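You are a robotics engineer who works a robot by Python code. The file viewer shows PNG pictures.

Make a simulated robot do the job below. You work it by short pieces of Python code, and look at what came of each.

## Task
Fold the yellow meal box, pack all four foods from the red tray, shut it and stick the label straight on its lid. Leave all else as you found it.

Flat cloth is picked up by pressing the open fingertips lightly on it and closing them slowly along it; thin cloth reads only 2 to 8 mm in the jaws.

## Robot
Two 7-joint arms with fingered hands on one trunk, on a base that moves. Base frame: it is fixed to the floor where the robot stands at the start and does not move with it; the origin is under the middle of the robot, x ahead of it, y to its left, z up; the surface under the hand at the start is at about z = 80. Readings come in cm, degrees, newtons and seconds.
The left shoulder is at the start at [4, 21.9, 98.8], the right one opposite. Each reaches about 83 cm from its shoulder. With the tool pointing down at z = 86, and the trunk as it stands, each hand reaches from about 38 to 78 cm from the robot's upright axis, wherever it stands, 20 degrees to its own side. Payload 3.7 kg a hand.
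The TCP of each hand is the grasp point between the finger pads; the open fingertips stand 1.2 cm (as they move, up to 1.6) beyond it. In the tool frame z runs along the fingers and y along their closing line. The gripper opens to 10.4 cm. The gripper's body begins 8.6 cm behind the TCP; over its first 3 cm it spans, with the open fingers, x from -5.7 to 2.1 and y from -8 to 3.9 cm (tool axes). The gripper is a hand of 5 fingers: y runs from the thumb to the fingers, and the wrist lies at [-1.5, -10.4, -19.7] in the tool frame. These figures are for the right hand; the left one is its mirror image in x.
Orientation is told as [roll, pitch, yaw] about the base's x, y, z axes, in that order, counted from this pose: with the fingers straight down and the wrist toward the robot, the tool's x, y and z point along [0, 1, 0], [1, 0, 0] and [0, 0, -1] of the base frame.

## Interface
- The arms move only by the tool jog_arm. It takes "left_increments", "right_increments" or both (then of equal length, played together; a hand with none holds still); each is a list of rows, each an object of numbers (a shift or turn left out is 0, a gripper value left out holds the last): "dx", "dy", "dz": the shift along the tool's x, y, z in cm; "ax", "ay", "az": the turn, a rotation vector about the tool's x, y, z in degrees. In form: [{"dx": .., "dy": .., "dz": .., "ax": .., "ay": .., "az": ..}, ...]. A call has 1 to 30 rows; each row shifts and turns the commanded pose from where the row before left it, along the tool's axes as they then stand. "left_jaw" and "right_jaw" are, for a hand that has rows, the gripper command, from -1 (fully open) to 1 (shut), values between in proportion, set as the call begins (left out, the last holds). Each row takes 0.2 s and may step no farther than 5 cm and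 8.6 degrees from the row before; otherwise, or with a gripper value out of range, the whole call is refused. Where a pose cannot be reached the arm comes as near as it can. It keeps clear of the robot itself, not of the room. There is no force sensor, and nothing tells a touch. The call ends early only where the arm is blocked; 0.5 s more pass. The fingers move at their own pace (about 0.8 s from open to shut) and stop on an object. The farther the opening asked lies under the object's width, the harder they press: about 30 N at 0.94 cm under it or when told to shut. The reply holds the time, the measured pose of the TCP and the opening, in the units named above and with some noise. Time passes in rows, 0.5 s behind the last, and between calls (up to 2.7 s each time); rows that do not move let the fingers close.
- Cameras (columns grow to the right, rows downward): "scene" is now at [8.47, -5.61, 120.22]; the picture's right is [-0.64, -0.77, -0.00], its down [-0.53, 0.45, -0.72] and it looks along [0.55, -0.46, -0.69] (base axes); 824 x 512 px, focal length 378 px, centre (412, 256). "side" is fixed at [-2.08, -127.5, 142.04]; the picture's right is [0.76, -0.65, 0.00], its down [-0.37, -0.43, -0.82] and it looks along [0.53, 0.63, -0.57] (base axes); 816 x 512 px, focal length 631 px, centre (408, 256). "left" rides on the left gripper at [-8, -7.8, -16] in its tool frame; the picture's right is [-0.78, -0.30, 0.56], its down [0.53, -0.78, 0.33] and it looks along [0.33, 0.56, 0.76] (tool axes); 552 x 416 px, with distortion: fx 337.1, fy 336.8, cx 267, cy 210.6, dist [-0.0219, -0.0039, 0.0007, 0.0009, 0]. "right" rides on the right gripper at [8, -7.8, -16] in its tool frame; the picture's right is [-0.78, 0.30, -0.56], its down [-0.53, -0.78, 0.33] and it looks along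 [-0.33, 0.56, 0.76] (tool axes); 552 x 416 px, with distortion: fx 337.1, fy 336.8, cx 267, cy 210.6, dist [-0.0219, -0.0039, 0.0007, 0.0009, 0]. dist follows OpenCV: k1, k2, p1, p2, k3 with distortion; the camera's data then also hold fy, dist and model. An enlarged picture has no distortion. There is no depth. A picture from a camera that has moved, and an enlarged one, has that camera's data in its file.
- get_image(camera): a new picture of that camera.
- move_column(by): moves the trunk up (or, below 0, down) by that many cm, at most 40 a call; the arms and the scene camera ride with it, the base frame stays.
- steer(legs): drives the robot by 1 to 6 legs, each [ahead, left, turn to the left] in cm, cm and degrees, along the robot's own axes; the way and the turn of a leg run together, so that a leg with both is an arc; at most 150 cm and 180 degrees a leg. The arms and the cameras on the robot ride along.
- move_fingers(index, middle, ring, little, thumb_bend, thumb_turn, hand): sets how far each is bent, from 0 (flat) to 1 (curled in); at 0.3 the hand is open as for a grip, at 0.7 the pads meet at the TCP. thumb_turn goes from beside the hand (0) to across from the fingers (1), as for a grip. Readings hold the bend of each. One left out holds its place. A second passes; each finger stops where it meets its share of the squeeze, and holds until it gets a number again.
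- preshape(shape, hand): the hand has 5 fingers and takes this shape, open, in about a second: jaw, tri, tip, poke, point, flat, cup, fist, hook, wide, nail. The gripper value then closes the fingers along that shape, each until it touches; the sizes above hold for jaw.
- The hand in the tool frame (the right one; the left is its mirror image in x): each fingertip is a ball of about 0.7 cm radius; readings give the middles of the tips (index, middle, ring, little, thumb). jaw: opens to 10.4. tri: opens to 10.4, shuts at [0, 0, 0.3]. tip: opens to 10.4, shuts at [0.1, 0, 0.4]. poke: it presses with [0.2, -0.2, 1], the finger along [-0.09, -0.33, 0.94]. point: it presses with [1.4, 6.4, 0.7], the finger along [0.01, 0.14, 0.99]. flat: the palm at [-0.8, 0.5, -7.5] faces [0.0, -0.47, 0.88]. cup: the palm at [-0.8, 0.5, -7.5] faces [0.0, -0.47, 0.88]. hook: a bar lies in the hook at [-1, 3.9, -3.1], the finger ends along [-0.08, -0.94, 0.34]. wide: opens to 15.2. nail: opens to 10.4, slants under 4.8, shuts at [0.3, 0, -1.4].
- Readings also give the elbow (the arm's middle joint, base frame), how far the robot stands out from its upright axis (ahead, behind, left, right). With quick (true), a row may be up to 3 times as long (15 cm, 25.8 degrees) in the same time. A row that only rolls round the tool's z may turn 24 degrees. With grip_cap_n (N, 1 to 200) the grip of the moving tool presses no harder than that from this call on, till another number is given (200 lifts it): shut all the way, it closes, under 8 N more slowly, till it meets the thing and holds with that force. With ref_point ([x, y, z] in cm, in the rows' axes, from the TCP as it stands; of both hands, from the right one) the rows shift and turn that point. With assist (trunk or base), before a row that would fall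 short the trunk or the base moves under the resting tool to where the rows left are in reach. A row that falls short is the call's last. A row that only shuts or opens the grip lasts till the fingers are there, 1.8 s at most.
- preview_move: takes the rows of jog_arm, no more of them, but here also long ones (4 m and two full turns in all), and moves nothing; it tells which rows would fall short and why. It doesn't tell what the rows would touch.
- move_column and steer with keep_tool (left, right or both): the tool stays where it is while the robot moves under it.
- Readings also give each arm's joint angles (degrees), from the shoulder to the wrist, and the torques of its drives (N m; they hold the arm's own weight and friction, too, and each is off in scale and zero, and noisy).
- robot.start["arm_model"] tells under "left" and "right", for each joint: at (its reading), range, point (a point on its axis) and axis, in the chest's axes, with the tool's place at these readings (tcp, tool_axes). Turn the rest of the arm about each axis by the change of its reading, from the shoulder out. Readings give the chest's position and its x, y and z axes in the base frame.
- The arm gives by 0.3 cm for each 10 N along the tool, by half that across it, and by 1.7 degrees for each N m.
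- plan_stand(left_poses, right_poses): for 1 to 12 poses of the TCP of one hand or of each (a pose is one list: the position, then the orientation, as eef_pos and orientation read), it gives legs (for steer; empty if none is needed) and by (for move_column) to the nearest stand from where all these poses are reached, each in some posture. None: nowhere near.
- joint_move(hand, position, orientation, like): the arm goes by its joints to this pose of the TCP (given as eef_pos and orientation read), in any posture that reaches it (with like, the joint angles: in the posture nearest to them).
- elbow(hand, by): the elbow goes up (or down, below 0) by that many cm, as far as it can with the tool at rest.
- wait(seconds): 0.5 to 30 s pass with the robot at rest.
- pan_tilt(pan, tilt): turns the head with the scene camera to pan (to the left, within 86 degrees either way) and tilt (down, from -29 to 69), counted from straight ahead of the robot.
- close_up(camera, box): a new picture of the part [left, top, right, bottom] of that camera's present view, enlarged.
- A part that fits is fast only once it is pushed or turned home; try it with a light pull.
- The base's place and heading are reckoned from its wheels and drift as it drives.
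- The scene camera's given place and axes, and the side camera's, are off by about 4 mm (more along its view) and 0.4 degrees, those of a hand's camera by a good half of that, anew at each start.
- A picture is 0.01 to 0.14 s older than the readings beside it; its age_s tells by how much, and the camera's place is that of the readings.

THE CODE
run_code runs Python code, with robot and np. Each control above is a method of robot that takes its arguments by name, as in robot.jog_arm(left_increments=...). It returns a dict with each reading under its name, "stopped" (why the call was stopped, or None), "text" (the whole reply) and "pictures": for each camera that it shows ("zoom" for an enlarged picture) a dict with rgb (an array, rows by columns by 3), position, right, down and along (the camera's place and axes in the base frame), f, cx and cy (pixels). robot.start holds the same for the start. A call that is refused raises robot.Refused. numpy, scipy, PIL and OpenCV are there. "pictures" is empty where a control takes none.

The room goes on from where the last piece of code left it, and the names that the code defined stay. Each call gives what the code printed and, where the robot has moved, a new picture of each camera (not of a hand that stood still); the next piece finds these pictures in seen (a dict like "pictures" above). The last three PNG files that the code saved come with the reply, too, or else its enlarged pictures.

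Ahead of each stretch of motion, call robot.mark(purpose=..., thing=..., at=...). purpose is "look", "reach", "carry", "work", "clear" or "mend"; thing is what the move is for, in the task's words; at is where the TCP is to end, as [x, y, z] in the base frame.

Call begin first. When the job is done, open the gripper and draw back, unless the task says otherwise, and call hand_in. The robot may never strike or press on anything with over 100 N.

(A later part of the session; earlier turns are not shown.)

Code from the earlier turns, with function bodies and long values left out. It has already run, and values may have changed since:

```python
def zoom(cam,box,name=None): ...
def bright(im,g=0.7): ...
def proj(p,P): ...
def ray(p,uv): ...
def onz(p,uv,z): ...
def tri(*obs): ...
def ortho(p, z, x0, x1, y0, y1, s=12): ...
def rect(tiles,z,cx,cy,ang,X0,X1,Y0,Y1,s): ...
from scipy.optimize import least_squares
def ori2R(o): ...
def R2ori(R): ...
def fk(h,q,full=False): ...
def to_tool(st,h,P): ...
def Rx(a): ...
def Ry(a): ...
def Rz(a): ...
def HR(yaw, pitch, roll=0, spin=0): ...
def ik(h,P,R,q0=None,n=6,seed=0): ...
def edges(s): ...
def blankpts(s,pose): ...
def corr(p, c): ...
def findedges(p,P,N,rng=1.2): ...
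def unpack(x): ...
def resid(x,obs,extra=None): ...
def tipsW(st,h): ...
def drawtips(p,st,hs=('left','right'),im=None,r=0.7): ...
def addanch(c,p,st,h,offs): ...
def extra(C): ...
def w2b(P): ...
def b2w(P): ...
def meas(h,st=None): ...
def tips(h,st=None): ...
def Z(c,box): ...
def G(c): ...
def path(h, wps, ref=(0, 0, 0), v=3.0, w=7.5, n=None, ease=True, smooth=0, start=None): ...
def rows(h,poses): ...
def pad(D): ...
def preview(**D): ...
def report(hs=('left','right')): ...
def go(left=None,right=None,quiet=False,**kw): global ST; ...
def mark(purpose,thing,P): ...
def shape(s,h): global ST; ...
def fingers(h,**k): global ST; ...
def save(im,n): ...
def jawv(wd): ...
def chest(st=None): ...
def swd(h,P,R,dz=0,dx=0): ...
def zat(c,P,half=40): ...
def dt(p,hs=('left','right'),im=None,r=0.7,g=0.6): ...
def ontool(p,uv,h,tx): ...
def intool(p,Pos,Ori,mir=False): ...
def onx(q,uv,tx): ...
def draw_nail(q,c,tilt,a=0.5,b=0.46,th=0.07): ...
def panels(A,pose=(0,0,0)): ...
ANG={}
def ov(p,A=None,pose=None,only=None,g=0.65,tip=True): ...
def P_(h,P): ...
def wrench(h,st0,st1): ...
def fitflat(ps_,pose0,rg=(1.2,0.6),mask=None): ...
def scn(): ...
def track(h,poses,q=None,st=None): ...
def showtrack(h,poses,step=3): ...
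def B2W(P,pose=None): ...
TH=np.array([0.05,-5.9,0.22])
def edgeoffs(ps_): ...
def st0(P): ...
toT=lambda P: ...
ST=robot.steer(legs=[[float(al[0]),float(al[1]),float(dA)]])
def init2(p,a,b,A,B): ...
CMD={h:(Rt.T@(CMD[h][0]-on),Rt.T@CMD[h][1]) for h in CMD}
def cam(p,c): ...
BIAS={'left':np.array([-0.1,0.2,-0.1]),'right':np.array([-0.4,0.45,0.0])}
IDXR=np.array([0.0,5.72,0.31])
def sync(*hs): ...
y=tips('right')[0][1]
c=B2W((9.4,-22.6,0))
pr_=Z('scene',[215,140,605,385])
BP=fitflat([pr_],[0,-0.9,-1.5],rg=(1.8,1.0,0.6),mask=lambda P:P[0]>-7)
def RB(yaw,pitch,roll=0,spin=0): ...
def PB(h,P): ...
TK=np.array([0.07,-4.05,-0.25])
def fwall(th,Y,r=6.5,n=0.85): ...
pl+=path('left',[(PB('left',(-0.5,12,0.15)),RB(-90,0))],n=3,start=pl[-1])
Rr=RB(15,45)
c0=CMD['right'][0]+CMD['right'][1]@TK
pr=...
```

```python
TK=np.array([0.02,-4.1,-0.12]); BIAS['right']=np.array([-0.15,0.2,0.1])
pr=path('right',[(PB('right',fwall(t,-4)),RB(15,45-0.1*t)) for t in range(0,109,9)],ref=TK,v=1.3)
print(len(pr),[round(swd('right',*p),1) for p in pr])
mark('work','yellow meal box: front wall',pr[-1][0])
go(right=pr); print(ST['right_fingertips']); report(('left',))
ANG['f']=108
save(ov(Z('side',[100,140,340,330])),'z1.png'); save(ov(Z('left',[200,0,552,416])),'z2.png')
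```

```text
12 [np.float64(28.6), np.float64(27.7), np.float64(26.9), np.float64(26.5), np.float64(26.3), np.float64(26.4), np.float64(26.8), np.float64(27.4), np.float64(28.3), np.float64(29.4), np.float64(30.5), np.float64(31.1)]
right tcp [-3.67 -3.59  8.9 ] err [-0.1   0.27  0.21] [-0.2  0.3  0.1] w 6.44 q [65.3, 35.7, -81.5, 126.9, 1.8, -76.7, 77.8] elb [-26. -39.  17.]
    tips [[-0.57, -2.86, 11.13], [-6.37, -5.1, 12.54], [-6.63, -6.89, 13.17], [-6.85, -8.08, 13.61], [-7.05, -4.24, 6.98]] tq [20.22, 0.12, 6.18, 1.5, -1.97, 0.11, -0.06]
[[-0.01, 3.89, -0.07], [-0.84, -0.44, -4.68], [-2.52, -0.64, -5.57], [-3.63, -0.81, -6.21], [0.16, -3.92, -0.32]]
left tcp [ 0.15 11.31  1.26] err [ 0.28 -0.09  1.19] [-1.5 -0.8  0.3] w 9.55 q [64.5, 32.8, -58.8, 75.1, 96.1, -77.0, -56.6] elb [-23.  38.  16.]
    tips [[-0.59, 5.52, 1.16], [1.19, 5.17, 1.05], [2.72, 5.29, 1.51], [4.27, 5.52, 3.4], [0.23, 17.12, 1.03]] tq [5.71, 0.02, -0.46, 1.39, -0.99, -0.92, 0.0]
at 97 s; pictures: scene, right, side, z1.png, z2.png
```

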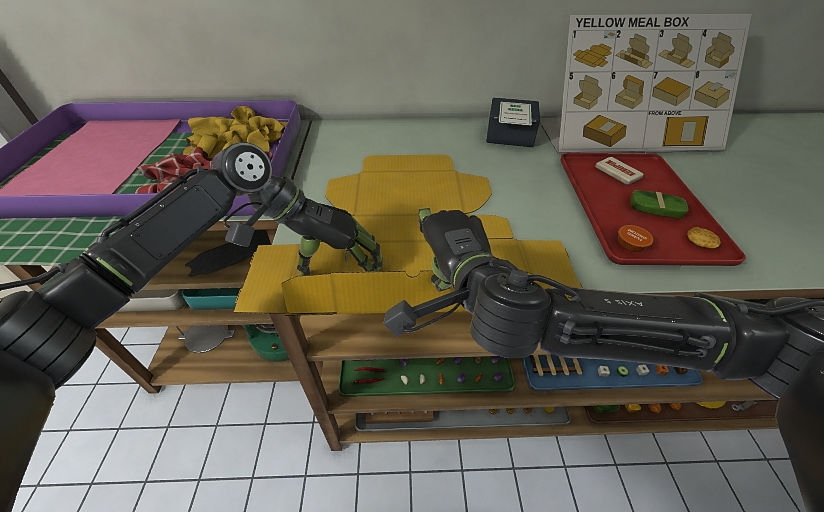

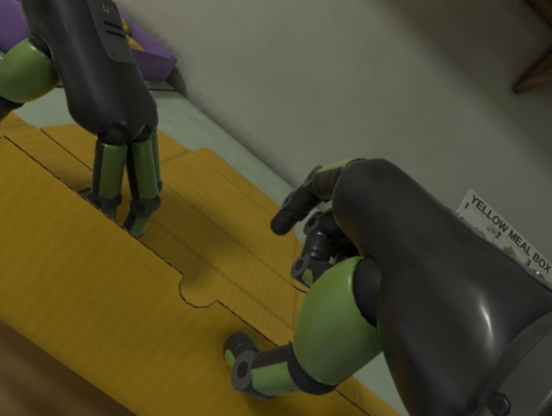

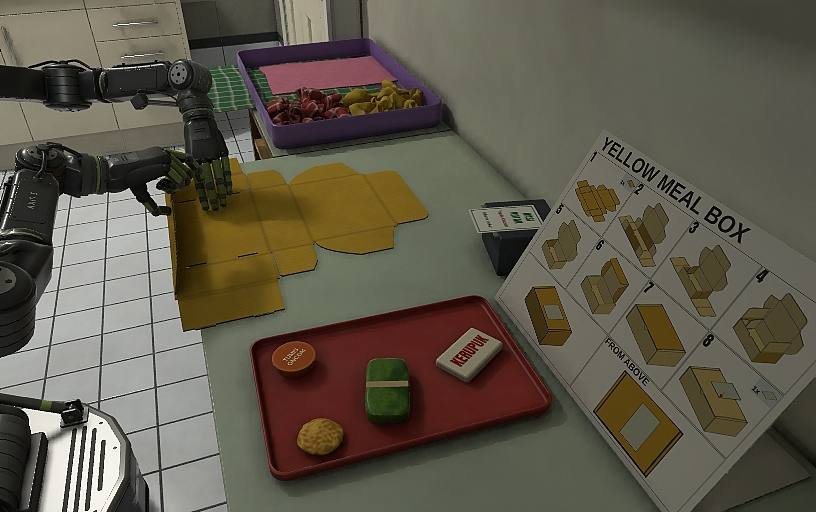

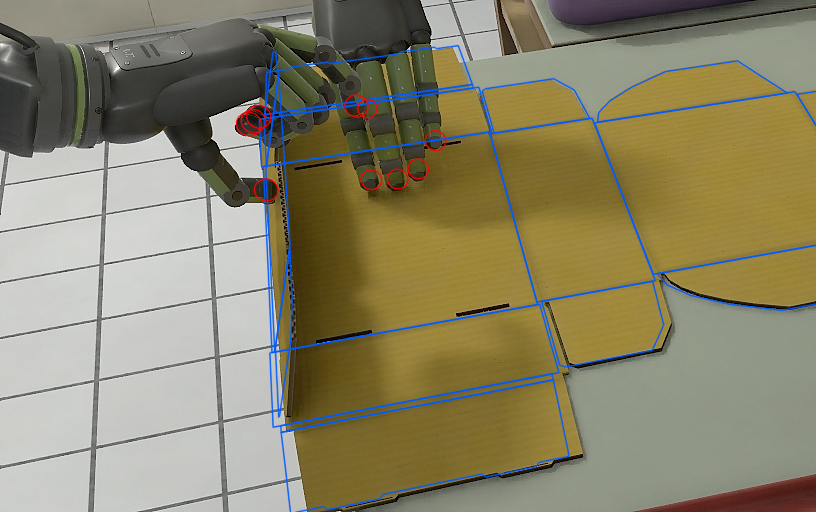

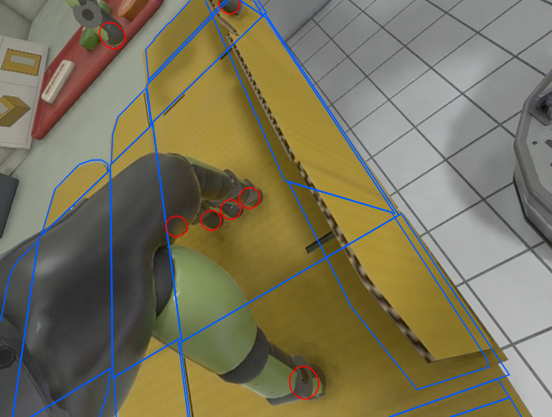

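```python
def fitA(obs,free,pose=False,show=True):
    global BP
    def un(v):
        A=dict(ANG); A.update({k:v[i] for i,k in enumerate(free)}); return A,(v[len(free):] if pose else BP)
    def f(v):
        A,bp=un(v); PP=panels(A,bp); r=[]
        for o in obs:
            p,uv,n,idx=o[:4]; Q=PP[n]
            if len(o)>4:
                nn=np.cross(Q[1]-Q[0],Q[2]-Q[1]); nn/=np.linalg.norm(nn)
                Q0=panels({},(0,0,0))[n]; nn*=np.sign(np.cross(Q0[1]-Q0[0],Q0[2]-Q0[1])[2]); Q=Q-nn*o[4]
            org,d=ray(p,uv)
            if isinstance(idx,int): e=Q[idx]-org; r+=list(np.cross(e,d))
            else:
                a,b=Q[idx[0]],Q[idx[1]]; m=np.cross(d,b-a); r.append((a-org)@m/np.linalg.norm(m))
        return np.array(r)
    v0=[ANG.get(k,0.) for k in free]+(list(BP) if pose else [])
    res=least_squares(f,v0,loss='soft_l1',f_scale=0.2); A,bp=un(res.x); ANG.update(A); BP=np.array(bp)
    if show: print({k:round(float(A[k]),1) for k in free},BP.round(2),'res',np.abs(res.fun).max().round(2))
pd=Z('side',[100,140,340,330]); pl_=Z('left',[200,0,552,416])
def refit(mask=lambda P:P[0]>3 or abs(P[1])>22,rg=(1.3,0.6)):
    global BP; BP=fitflat([Z('scene',[215,140,605,385]),Z('side',[140,140,460,340])],BP,rg=rg,mask=mask)
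refit()
fitA([(pl_,(300,180),'f',(1,2),0.14),(pl_,(250,80),'f',(1,2),0.14),(pd,(285,220),'f',(1,2),0.14)],['f'])
f_loaded=ANG['f']
pr=path('right',[(PB('right',fwall(t,-4)),RB(15,35)) for t in (90,75,60)],ref=TK,v=1.6)
mark('clear','yellow meal box: front wall',pr[-1][0])
go(right=pr); refit()
pd=Z('side',[100,140,340,330]); pl_=Z('left',[200,0,552,416]); ANG['f']=80
save(ov(pd),'z1.png'); save(ov(pl_),'z2.png')
```

```text
fit [ 0.24 -0.91 -0.38] 200 0.018
{'f': 104.6} [ 0.24 -0.91 -0.38] res 0.03
right tcp [-8.47 -3.83  7.68] err [0.03 0.36 0.18] [-0.1 -0.  -0.4] w 6.49 q [61.2, 37.6, -84.8, 135.3, -5.6, -82.1, 79.8] elb [-27. -40.  15.]
    tips [[-5.41, -3.06, 9.97], [-11.21, -5.38, 11.26], [-11.45, -7.18, 11.88], [-11.67, -8.38, 12.31], [-11.81, -4.66, 5.7]] tq [17.18, -0.28, 4.81, 2.79, -1.33, 0.17, -0.03]
fit [ 0.24 -0.91 -0.39] 210 0.017
at 105 s; pictures: scene, right, side, z1.png, z2.png
```

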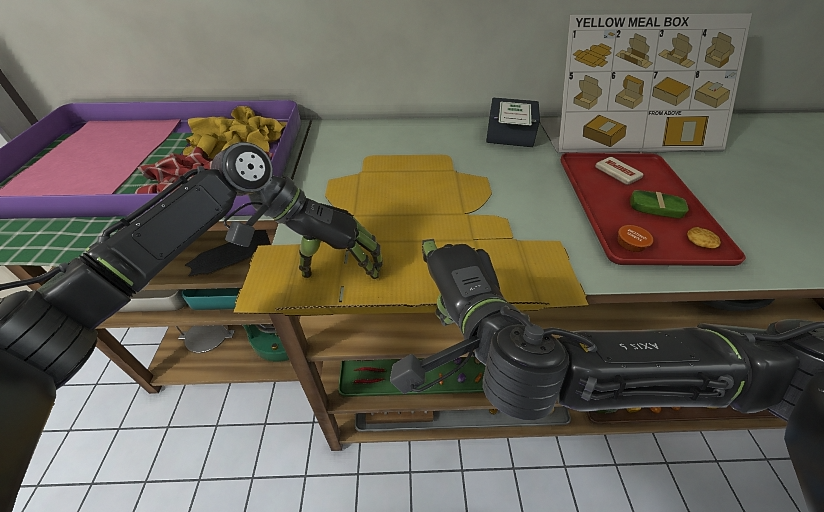

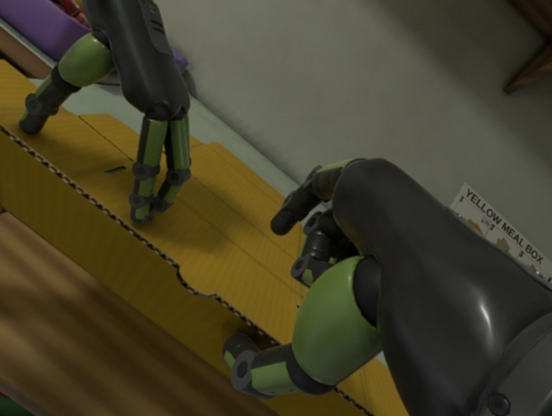

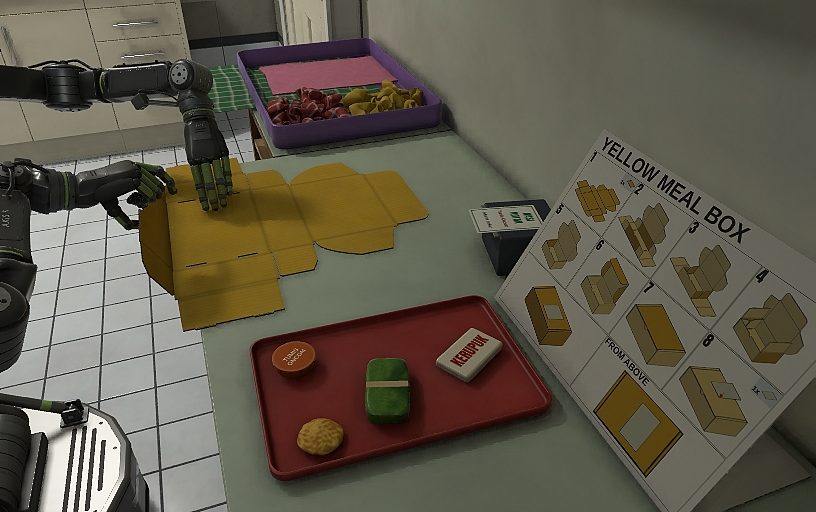

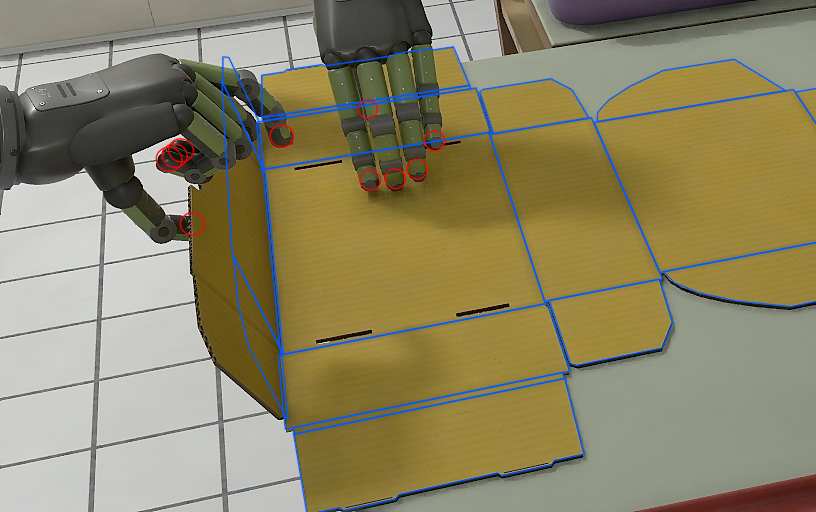

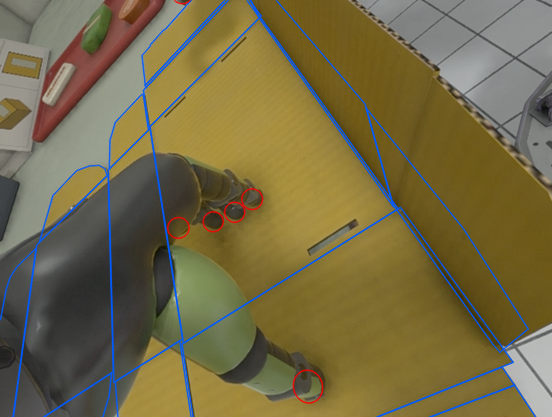

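```python
ANG['f']=62
fitA([(pl_,(400,37),'f',(1,2),0.0),(pd,(194,240),'f',(1,2),0.0)],['f'])
t=Rz(-BP[2])@(tips('right')[4]-[BP[0],BP[1],0])-[-8.2,0,0.14]; a=np.radians(ANG['f']); print('gap',-(t[0]*np.sin(a)+t[2]*np.cos(a))-0.14-0.77)
save(ov(zat('right',tips('right')[4],70)),'z1.png'); save(ov(zat('side',tips('right')[4],30)),'z2.png')
```

```text
{'f': 61.4} [ 0.24 -0.91 -0.39] res 0.13
gap -0.2050645759763231
at 109 s; pictures: z1.png, z2.png
```

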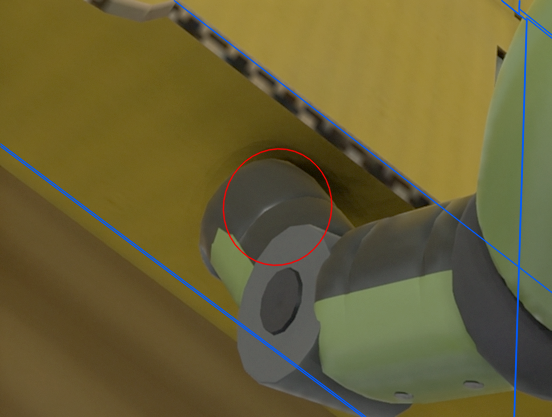

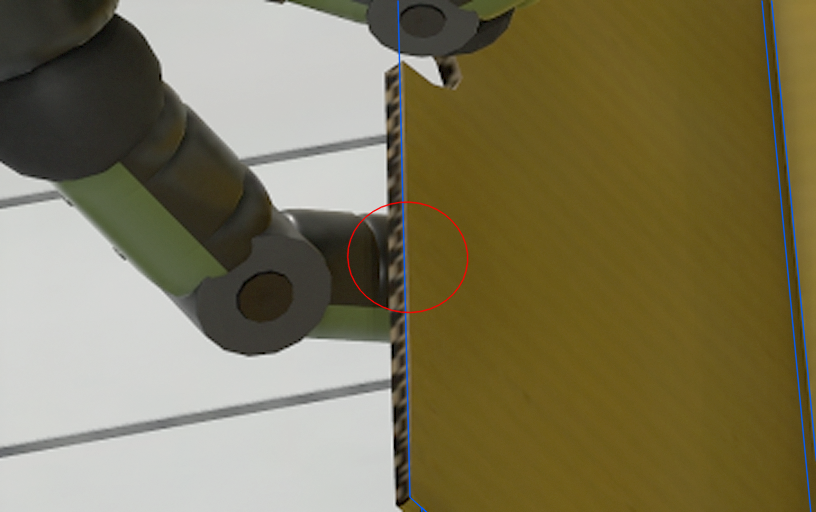

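```python
pr=path('right',[(PB('right',fwall(t,-4)),RB(15,38)) for t in (48,36)],ref=TK,v=1.4)
mark('clear','yellow meal box: front wall',pr[-1][0])
go(right=pr)
pd=Z('side',[100,140,340,330]); pl_=zat('right',tips('right')[4],120); ANG['f']=50
save(ov(pd),'z1.png'); save(ov(pl_),'z2.png')
```

```text
right tcp [-10.31  -3.74   5.6 ] err [ 0.08  0.45 -0.  ] [-0.1 -0.   0. ] w 6.5 q [56.9, 38.1, -89.7, 136.6, -16.7, -82.4, 82.8] elb [-29. -40.  14.]
    tips [[-7.38, -2.99, 8.05], [-13.22, -5.37, 9.02], [-13.48, -7.17, 9.6], [-13.71, -8.38, 10.0], [-13.43, -4.63, 3.28]] tq [15.6, 0.98, 4.39, 3.44, -1.26, 0.24, -0.03]
at 112 s; pictures: scene, right, side, z1.png, z2.png
```

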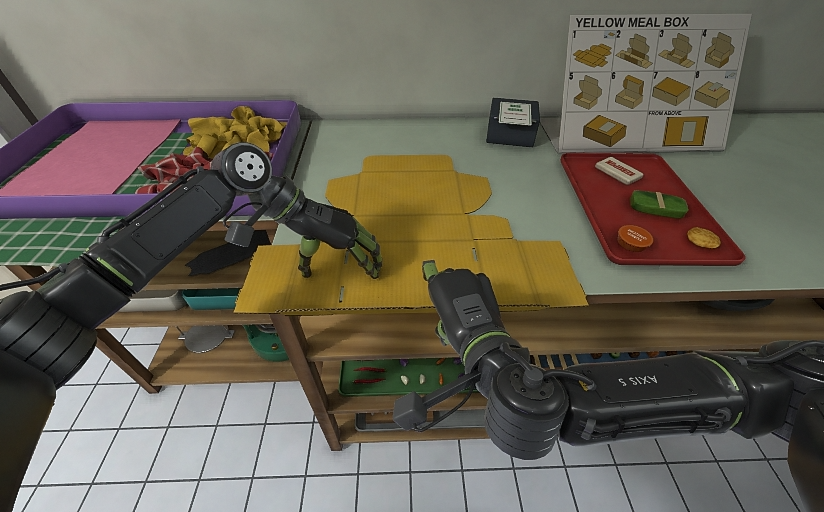

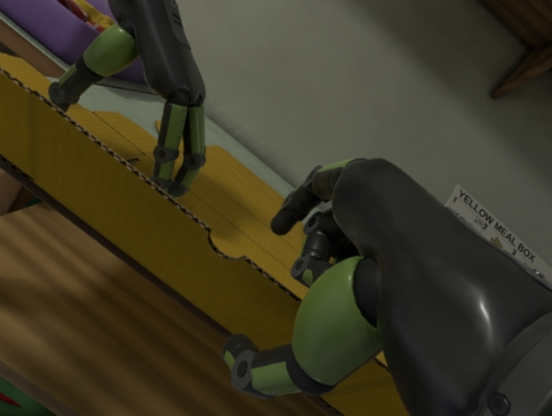

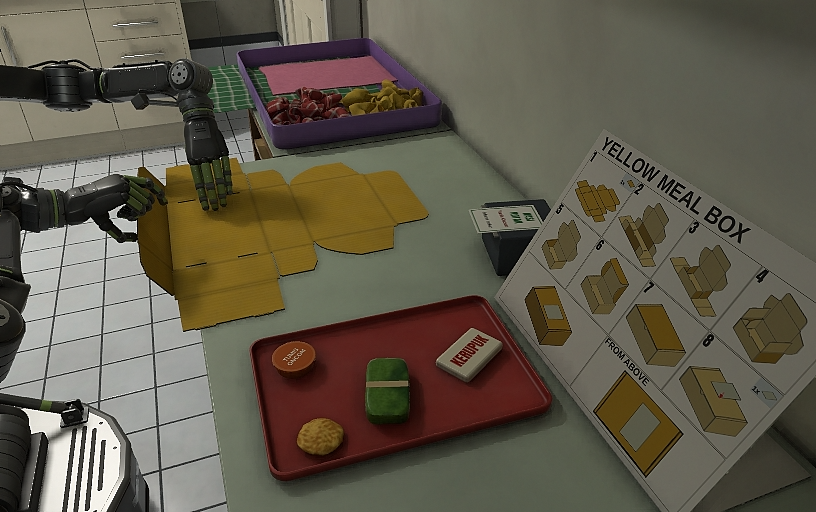

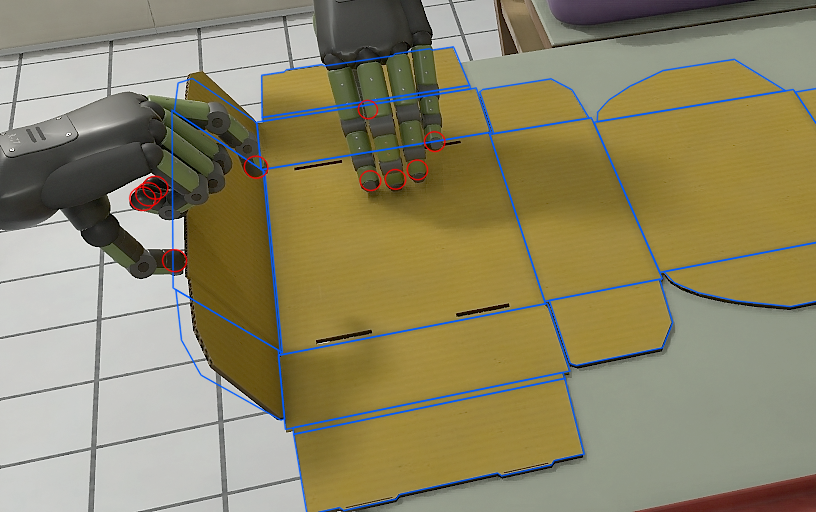

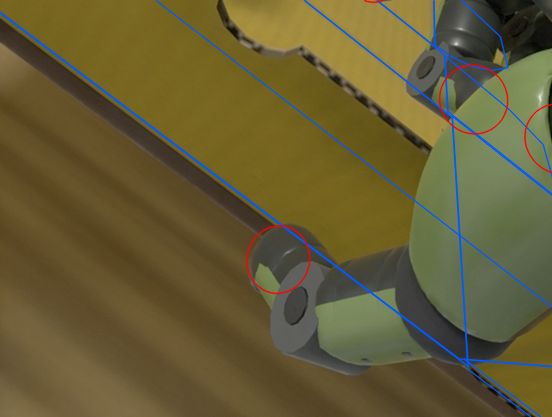

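```python
fitA([(pl_,(360,92),'f',(1,2),0.0),(pd,(189,240),'f',(1,2),0.0)],['f'])
```

```text
{'f': 59.9} [ 0.24 -0.91 -0.39] res 0.01
at 112 s; pictures: none, as the robot has not moved
```

```python
BIAS['left']=np.array([0.1,-0.05,0.08]); BIAS['right']=np.array([-0.05,0.3,0.15])
c0=CMD['left'][0]
pl=path('left',[(c0+[0,0,2.2],RB(-90,0)),(PB('left',(2.7,12,2.3)),RB(-90,0)),(PB('left',(2.7,12,0.15)),RB(-90,0))],n=7,smooth=0)
pr=[CMD['right']]*5+path('right',[(PB('right',fwall(t,-4,r=6.3)),RB(15,38-0.15*(t-36))) for t in list(range(45,136,10))],ref=TK,v=1.3)
mark('work','yellow meal box: front wall',pr[-1][0])
go(pl,pr); refit(mask=lambda P:P[0]>9 or abs(P[1])>22)
ANG['f']=132
pd=Z('side',[100,140,340,330]); pl_=Z('left',[200,0,552,416])
save(ov(pd),'z1.png'); save(ov(pl_),'z2.png')
```

```text
left tcp [ 3.21 11.05  1.23] err [ 0.29 -0.07  1.16] [-1.7 -0.8 -0.2] w 10.2 q [67.4, 28.0, -59.5, 64.4, 96.7, -77.6, -61.4] elb [-22.  35.  18.]
    tips [[2.55, 5.26, 1.15], [4.3, 5.08, 0.97], [5.87, 5.07, 1.5], [7.42, 5.33, 3.39], [3.23, 16.92, 0.81]] tq [7.4, 0.57, 0.44, 1.53, -0.84, -0.55, 0.1]
right tcp [-0.66 -4.09  6.63] err [-0.28  0.14  0.08] [-0.1  0.4  0.1] w 6.49 q [69.6, 34.5, -80.2, 116.4, 19.0, -70.4, 70.9] elb [-25. -38.  19.]
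    tips [[2.79, -3.2, 8.2], [-2.59, -5.46, 10.78], [-2.67, -7.22, 11.52], [-2.78, -8.4, 12.05], [-4.35, -4.88, 5.21]] tq [20.99, -0.28, 5.91, 0.96, -1.49, 0.31, -0.1]
fit [ 0.64 -1.11  0.91] 170 0.018
at 116 s; pictures: scene, right, left, side, z1.png, z2.png
```

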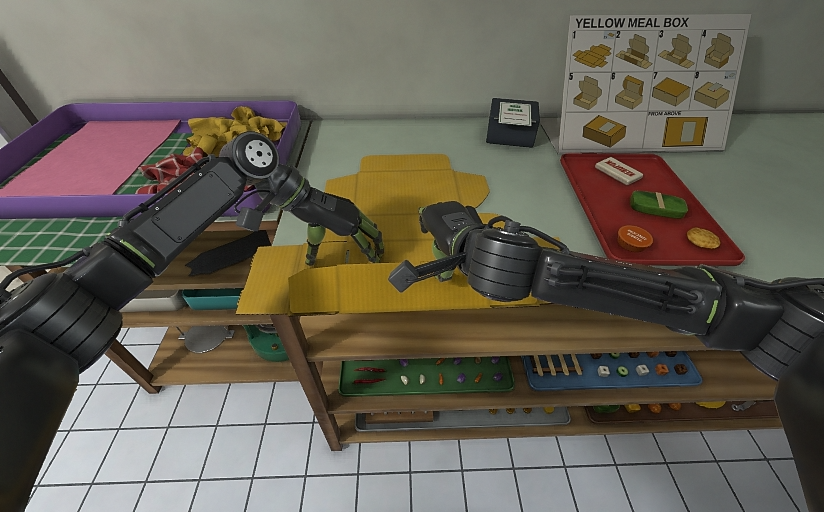

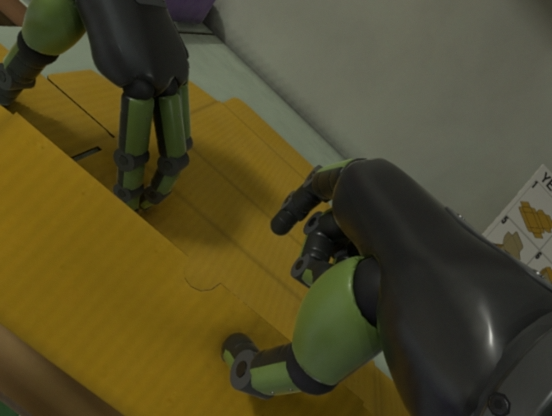

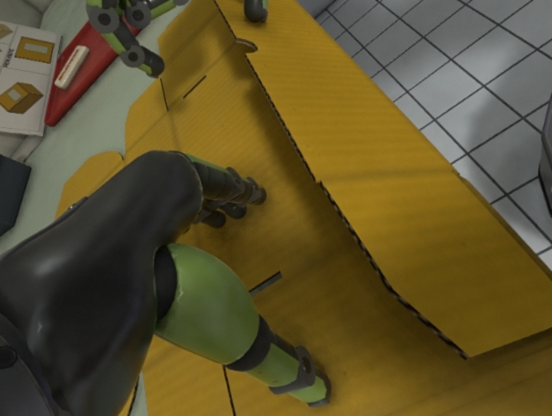

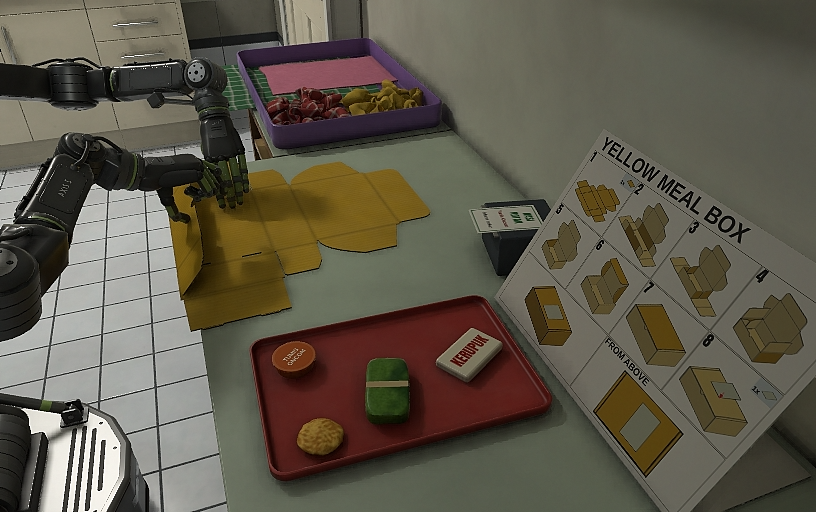

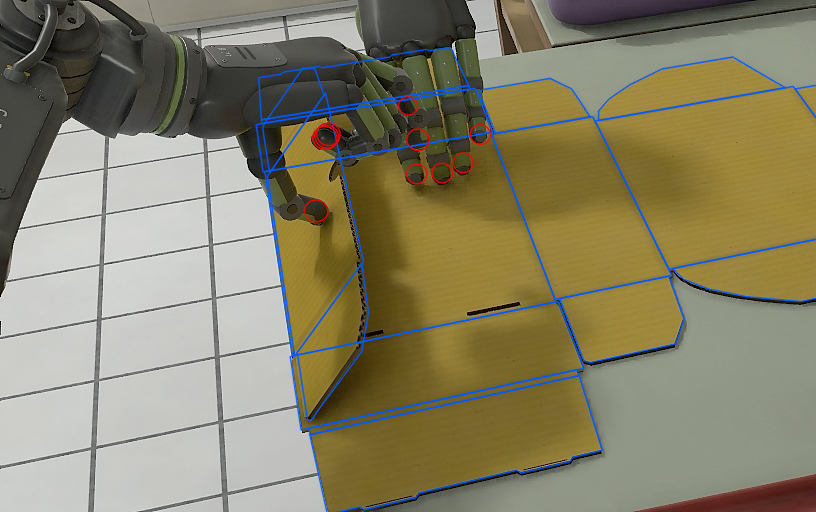

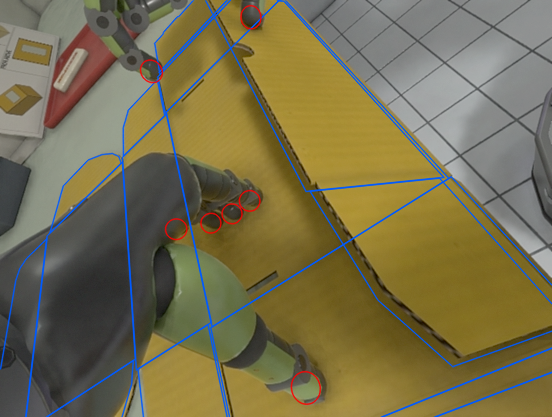

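```python
fitA([(pl_,(280,115),'f',(1,2),0.14),(pl_,(305,167),'f',(1,2),0.14),(pd,(355,235),'f',(1,2),0.14)],['f']); f_loaded=ANG['f']
pr=path('right',[(PB('right',fwall(t,-4,r=6.3)),RB(15,38-0.15*(t-36))) for t in (120,105,90,74)],ref=TK,v=1.8)
mark('clear','yellow meal box: front wall',pr[-1][0])
go(right=pr); ANG['f']=85
pd=Z('side',[100,140,340,330]); pl_=Z('left',[200,0,552,416])
save(ov(pd),'z1.png'); save(ov(pl_),'z2.png')
```

```text
{'f': 128.2} [ 0.64 -1.11  0.91] res 0.35
right tcp [-6.64 -4.47  8.19] err [-0.05  0.16  0.29] [-0.3  0.  -0.3] w 6.46 q [64.4, 39.2, -82.8, 132.5, 2.2, -77.1, 77.8] elb [-27. -40.  17.]
    tips [[-3.51, -3.59, 10.32], [-9.18, -6.03, 11.92], [-9.35, -7.82, 12.57], [-9.52, -9.02, 13.03], [-10.01, -5.48, 6.14]] tq [17.89, -0.27, 4.93, 2.26, -1.26, 0.24, -0.07]
at 118 s; pictures: scene, right, side, z1.png, z2.png
```

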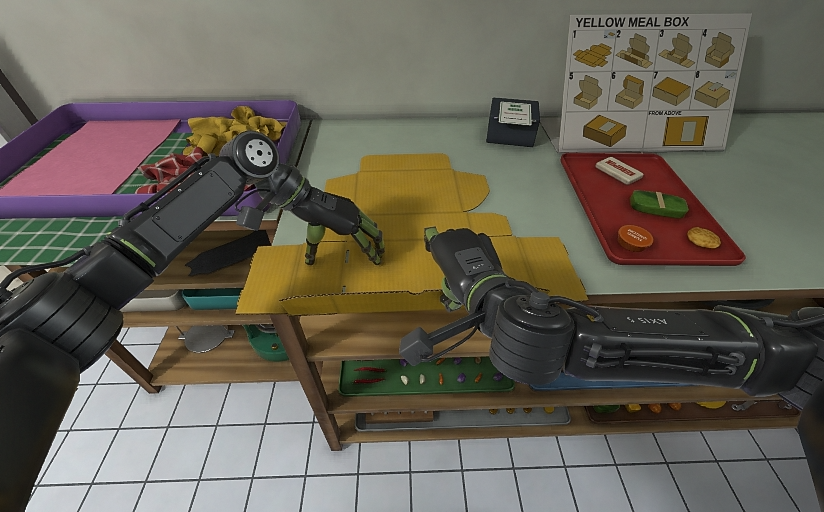

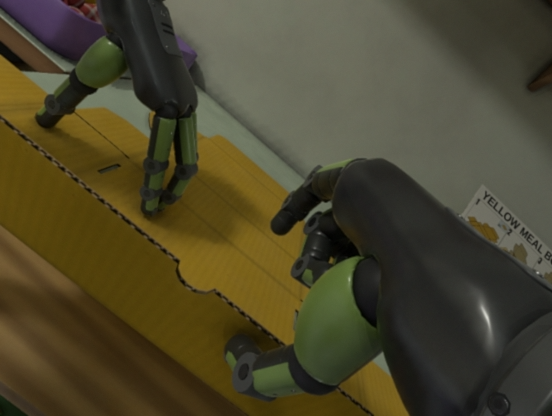

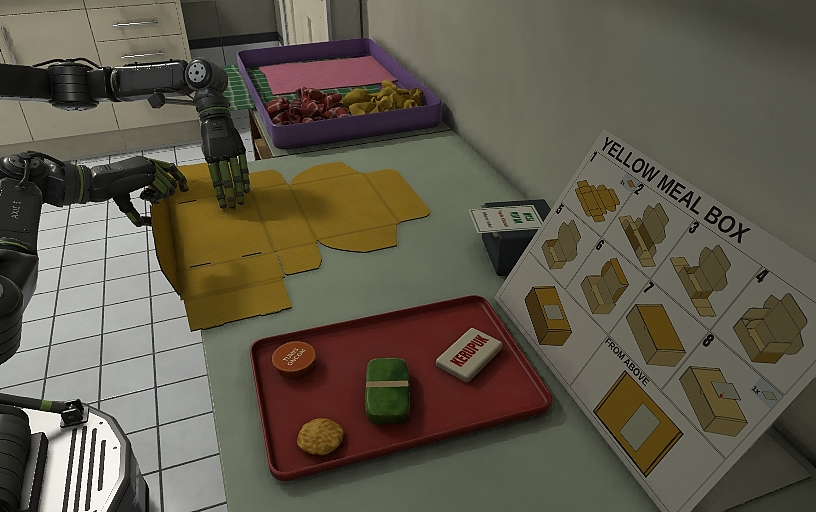

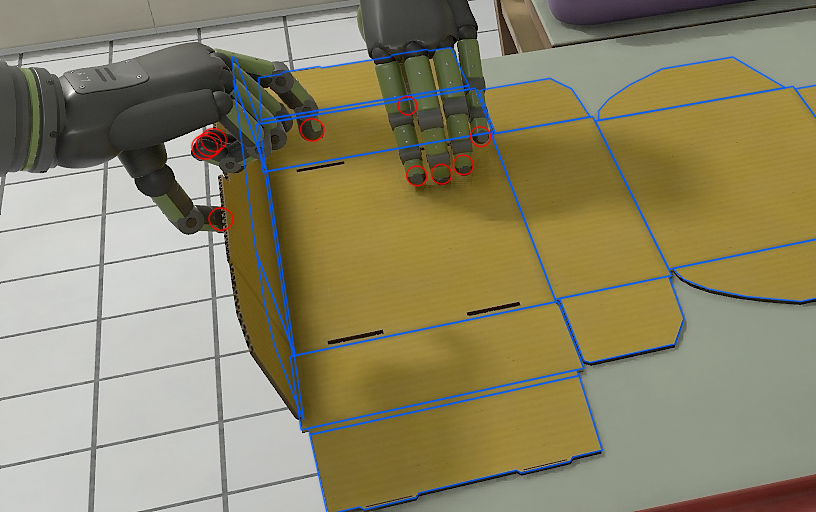

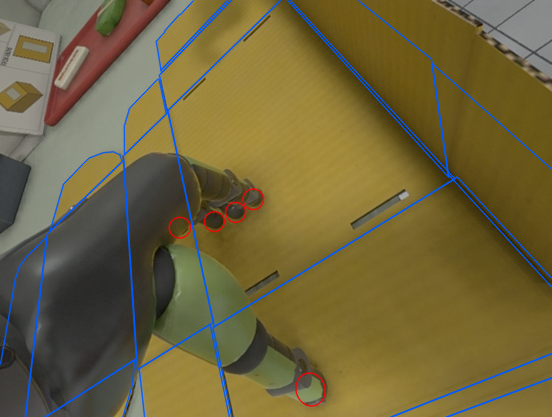

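```python
fitA([(pl_,(460,15),'f',(1,2),0.0),(pd,(229,240),'f',(1,2),0.0)],['f'])
def toB(P): return Rz(-BP[2])@(np.array(P)-[BP[0],BP[1],0])
t=toB(tips('right')[4])-[-8.2,0,0.14]; a=np.radians(ANG['f']); print('gap',-(t[0]*np.sin(a)+t[2]*np.cos(a))-0.14-0.77)
save(ov(zat('right',tips('right')[4],70)),'z1.png')
```

```text
{'f': 73.7} [ 0.64 -1.11  0.91] res 0.07
gap -0.17458747576699196
at 118 s; pictures: z1.png
```

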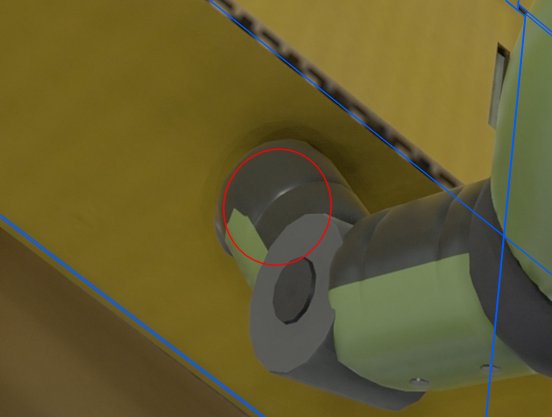

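```python
pr=path('right',[(PB('right',fwall(t,-3.5,r=6.2)),RB(15,38-0.15*(t-36))) for t in list(range(84,155,10))],ref=TK,v=1.4)
mark('work','yellow meal box: front wall',pr[-1][0])
go(right=pr); refit(mask=lambda P:P[0]>9 or abs(P[1])>22)
ANG['f']=152
pd=Z('side',[100,140,340,330]); pl_=Z('left',[200,0,552,416])
save(ov(pd),'z1.png'); save(ov(pl_),'z2.png')
```

```text
right tcp [ 0.77 -3.69  5.78] err [-0.72  0.21  1.  ] [-0.3  0.8 -0. ] w 6.46 q [70.7, 32.5, -80.3, 110.2, 24.3, -66.9, 67.0] elb [-24. -37.  19.]
    tips [[4.28, -2.7, 7.14], [-0.9, -5.03, 10.05], [-0.9, -6.78, 10.83], [-0.96, -7.95, 11.37], [-3.09, -4.77, 4.65]] tq [15.21, 0.55, 2.55, -1.86, -1.24, 0.24, -0.08]
fit [ 1.31 -1.17  3.03] 169 0.096
at 122 s; pictures: scene, right, left, side, z1.png, z2.png
```

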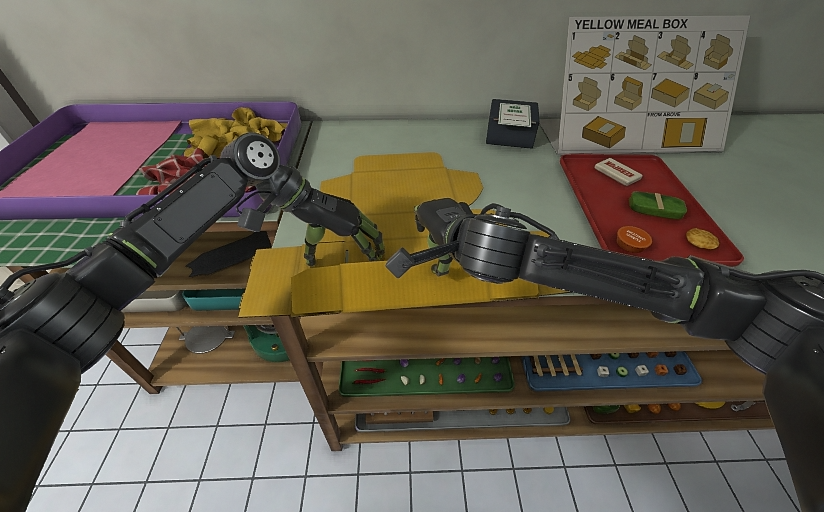

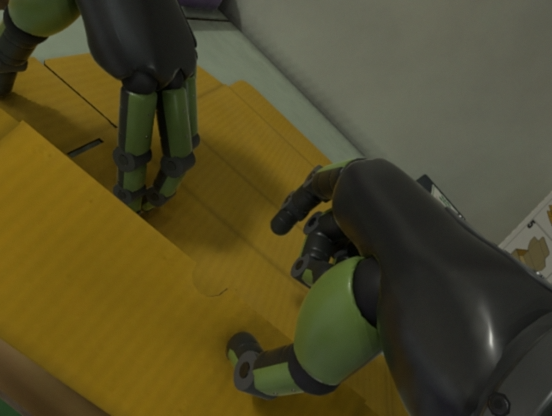

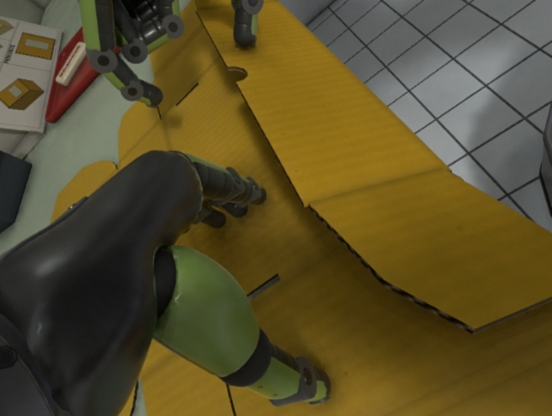

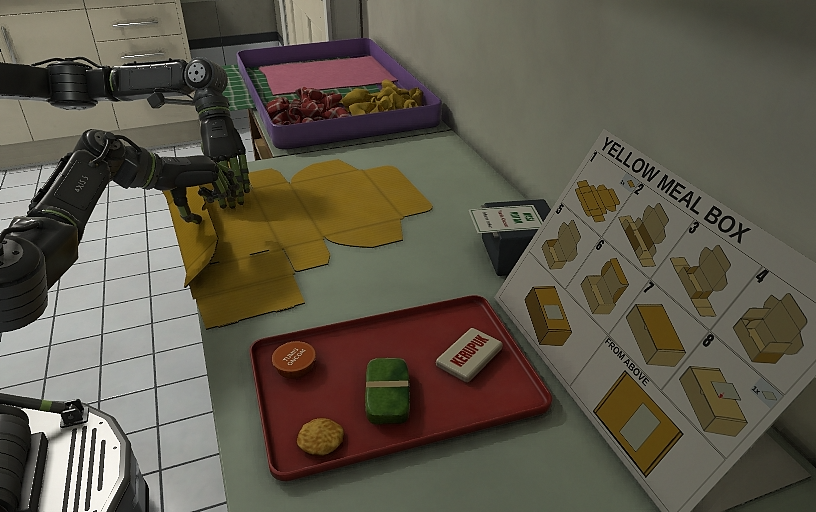

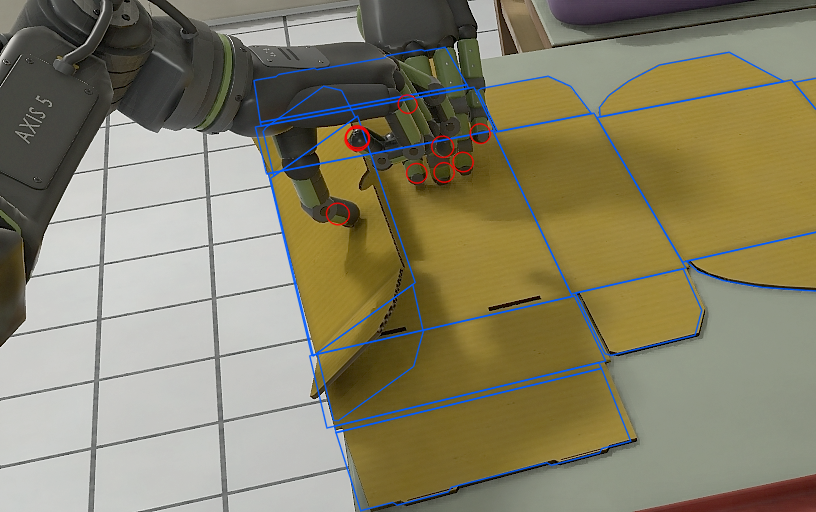

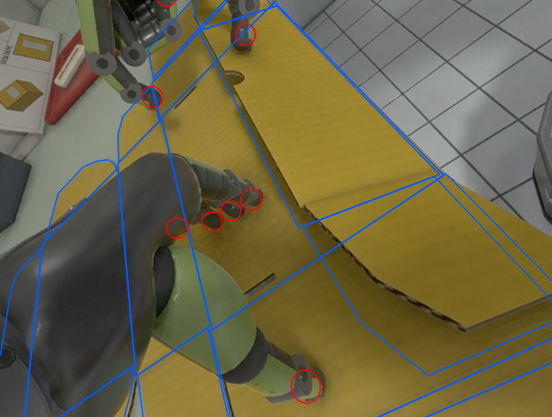

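```python
fitA([(pl_,(255,120),'f',(1,2),0.14),(pl_,(290,182),'f',(1,2),0.14),(pd,(392,232),'f',(1,2),0.14)],['f']); f_loaded=ANG['f']
pr=path('right',[(PB('right',fwall(t,-4,r=6.3)),RB(15,38-0.15*(t-36))) for t in (135,120,105,90,78,66)],ref=TK,v=1.8)
mark('clear','yellow meal box: front wall',pr[-1][0])
go(right=pr); ANG['f']=80; refit(mask=lambda P:P[0]>9 or abs(P[1])>22)
pd=Z('side',[100,140,340,330]); pl_=Z('right',[0,60,420,416]); ps=Z('scene',[215,190,605,385])
save(ov(pd),'z1.png'); save(ov(pl_),'z2.png'); save(ov(ps),'z3.png')
```

```text
{'f': 141.0} [ 1.31 -1.17  3.03] res 0.4
right tcp [-6.91 -4.92  7.85] err [-0.27  0.09  0.29] [-0.2 -0.1 -0.3] w 6.47 q [61.6, 41.6, -81.4, 133.0, 0.0, -72.8, 76.5] elb [-29. -41.  16.]
    tips [[-3.85, -3.95, 10.06], [-9.46, -6.6, 11.51], [-9.58, -8.4, 12.15], [-9.72, -9.61, 12.59], [-10.28, -5.94, 5.72]] tq [16.6, 0.89, 4.61, 2.76, -1.2, 0.3, -0.04]
fit [ 1.46 -1.16  3.64] 201 0.017
at 128 s; pictures: scene, right, side, z1.png, z2.png, z3.png
```

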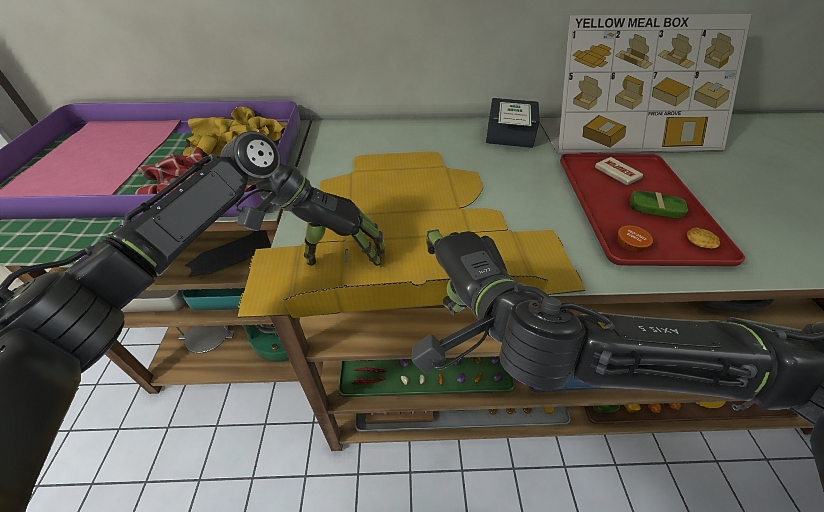

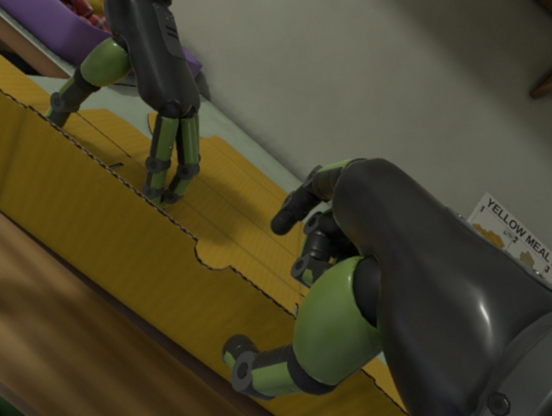

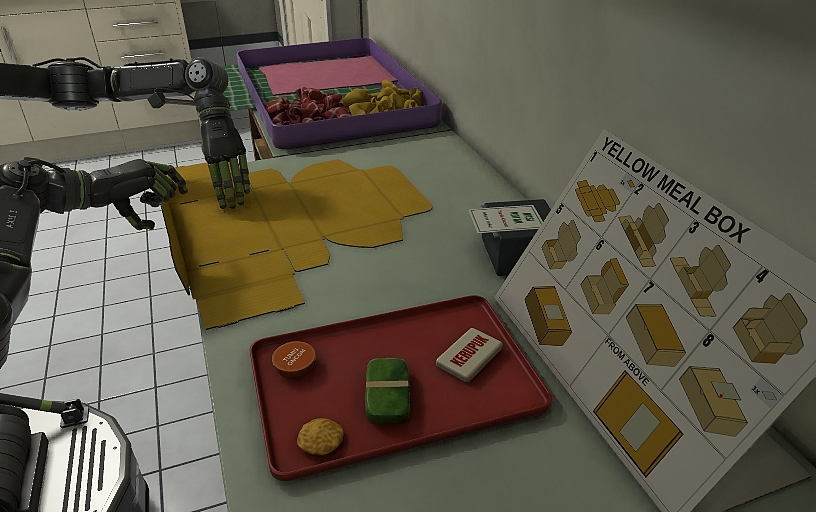

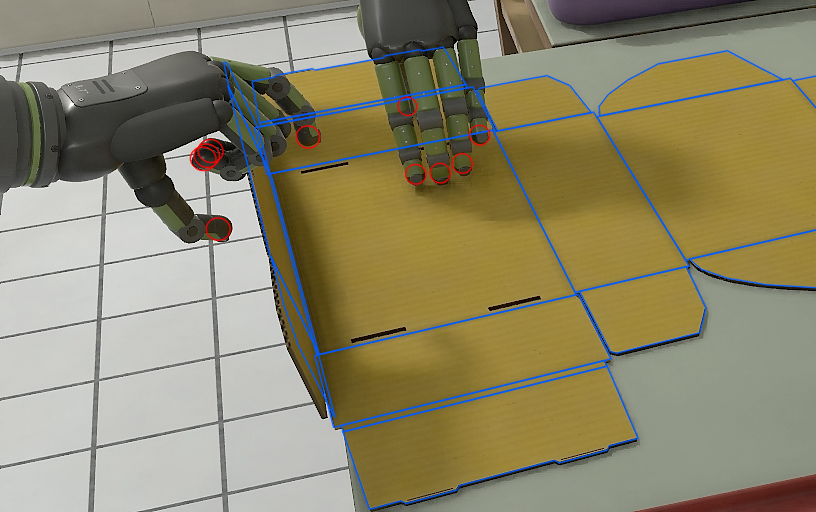

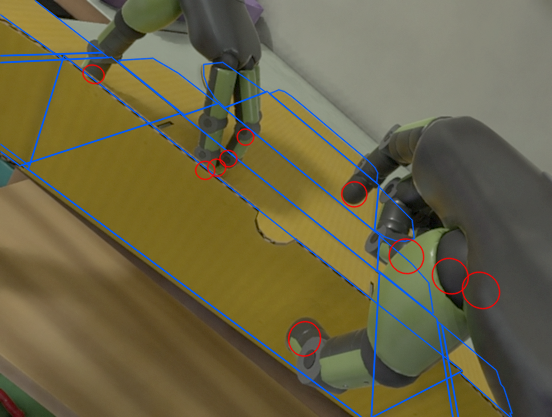

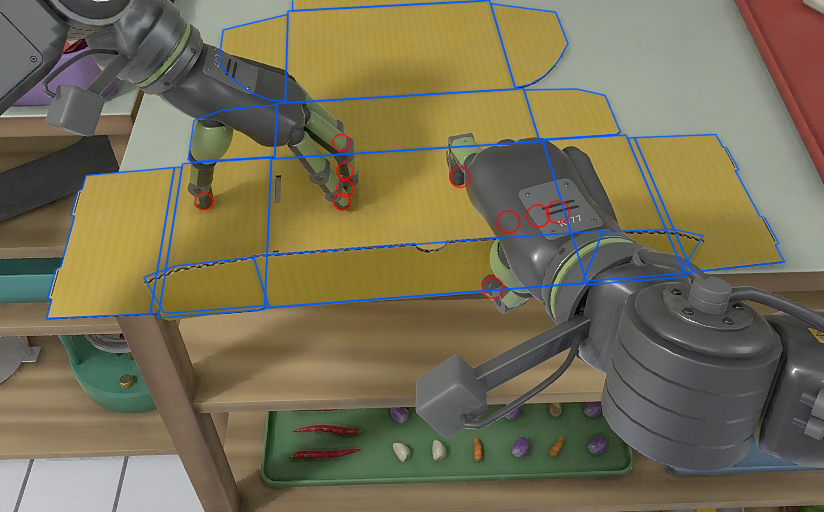

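```python
ANG.update(f=80,fl=-3,fr=-3)
def earpt(fb,k,wall,e,h=3.3,r=5.8,off=1.0):
    # fb=-1 front,+1 back; k=+1 left,-1 right
    w=np.radians(wall); e=np.radians(e)
    u=np.array([fb*np.cos(w),0,np.sin(w)]); n=np.array([-fb*np.sin(w),0,np.cos(w)]); y=np.array([0,k,0.])
    d=y*np.cos(e)+n*np.sin(e); m=n*np.cos(e)-y*np.sin(e)
    return np.array([fb*8.2,k*12.05,0.14])+u*h+d*r-m*off
BIAS['right']=np.array([-0.2,0.1,0.25])
wp=[(PB('right',(-13,-9,5.0)),RB(22,32)),(PB('right',(-12.3,-16.5,3.6)),RB(35,32))]
wp+=[(PB('right',earpt(-1,-1,np.interp(e,[0,40,90,155],[80,85,80,73]),e)),RB(35+e*55/155,33)) for e in range(-5,156,10)]
pr=path('right',wp,ref=TH,v=1.6,w=6,smooth=1); print(len(pr)); showtrack('right',pr,3); preview(right=pr)
print([toB(p+r@TH).round(1).tolist() for p,r in pr])
```

```text
22
0 [ 62.  45. -81. 133.   1. -67.  76.] elb [-30. -43.  17.] wr [-25. -14.  18.] e 0.0 swd 28.3
3 [ 65.  57. -81. 131.   9. -48.  71.] elb [-34. -47.  20.] wr [-23. -20.  19.] e 0.0 swd 28.8
6 [ 68.  67. -85. 126.  17. -26.  62.] elb [-38. -50.  23.] wr [-21. -26.  18.] e 0.0 swd 31.4
9 [ 72.  68. -90. 118.  23. -14.  56.] elb [-38. -50.  24.] wr [-18. -30.  17.] e 0.0 swd 35.0
12 [ 105.   54. -131.  100.   41.   15.   49.] elb [-31. -46.  32.] wr [-10. -31.  18.] e 0.0 swd 42.2
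15 [ 108.   40. -139.   86.   35.   35.   58.] elb [-26. -41.  34.] wr [ -5. -29.  18.] e 0.0 swd 47.4
18 [ 107.   32. -140.   80.   30.   47.   60.] elb [-24. -37.  35.] wr [ -2. -26.  19.] e 0.0 swd 49.4
21 [ 106.   28. -140.   79.   27.   55.   60.] elb [-23. -35.  35.] wr [ -1. -23.  18.] e 0.0 swd 49.8
21 [ 106.   28. -140.   79.   27.   55.   60.] elb [-23. -35.  35.] wr [ -1. -23.  18.] e 0.0 swd 49.8
22 every row is in reach
right fingertips at the last pose, as now bent (base frame): [[30.3, -26.0, 89.7], [29.4, -32.1, 91.2], [30.8, -33.3, 91.8], [31.8, -34.0, 92.3], [28.4, -32.5, 85.4]]
[[-12.9, -5.5, 4.3], [-12.9, -6.8, 4.4], [-12.8, -8.4, 4.6], [-12.7, -9.9, 4.5], [-12.6, -11.5, 4.3], [-12.4, -13.0, 4.0], [-12.3, -14.6, 3.7], [-12.0, -16.0, 3.4], [-11.1, -17.1, 3.2], [-9.9, -17.7, 3.0], [-8.4, -17.9, 3.1], [-6.9, -17.7, 3.3], [-5.4, -17.1, 3.5], [-4.3, -16.2, 3.7], [-3.5, -15.0, 3.9], [-3.0, -13.6, 4.1], [-3.0, -12.3, 4.2], [-3.2, -10.9, 4.3], [-3.7, -9.7, 4.3], [-4.4, -8.7, 4.3], [-5.2, -7.8, 4.1], [-5.8, -7.3, 4.0]]
at 131 s; pictures: scene, side
```

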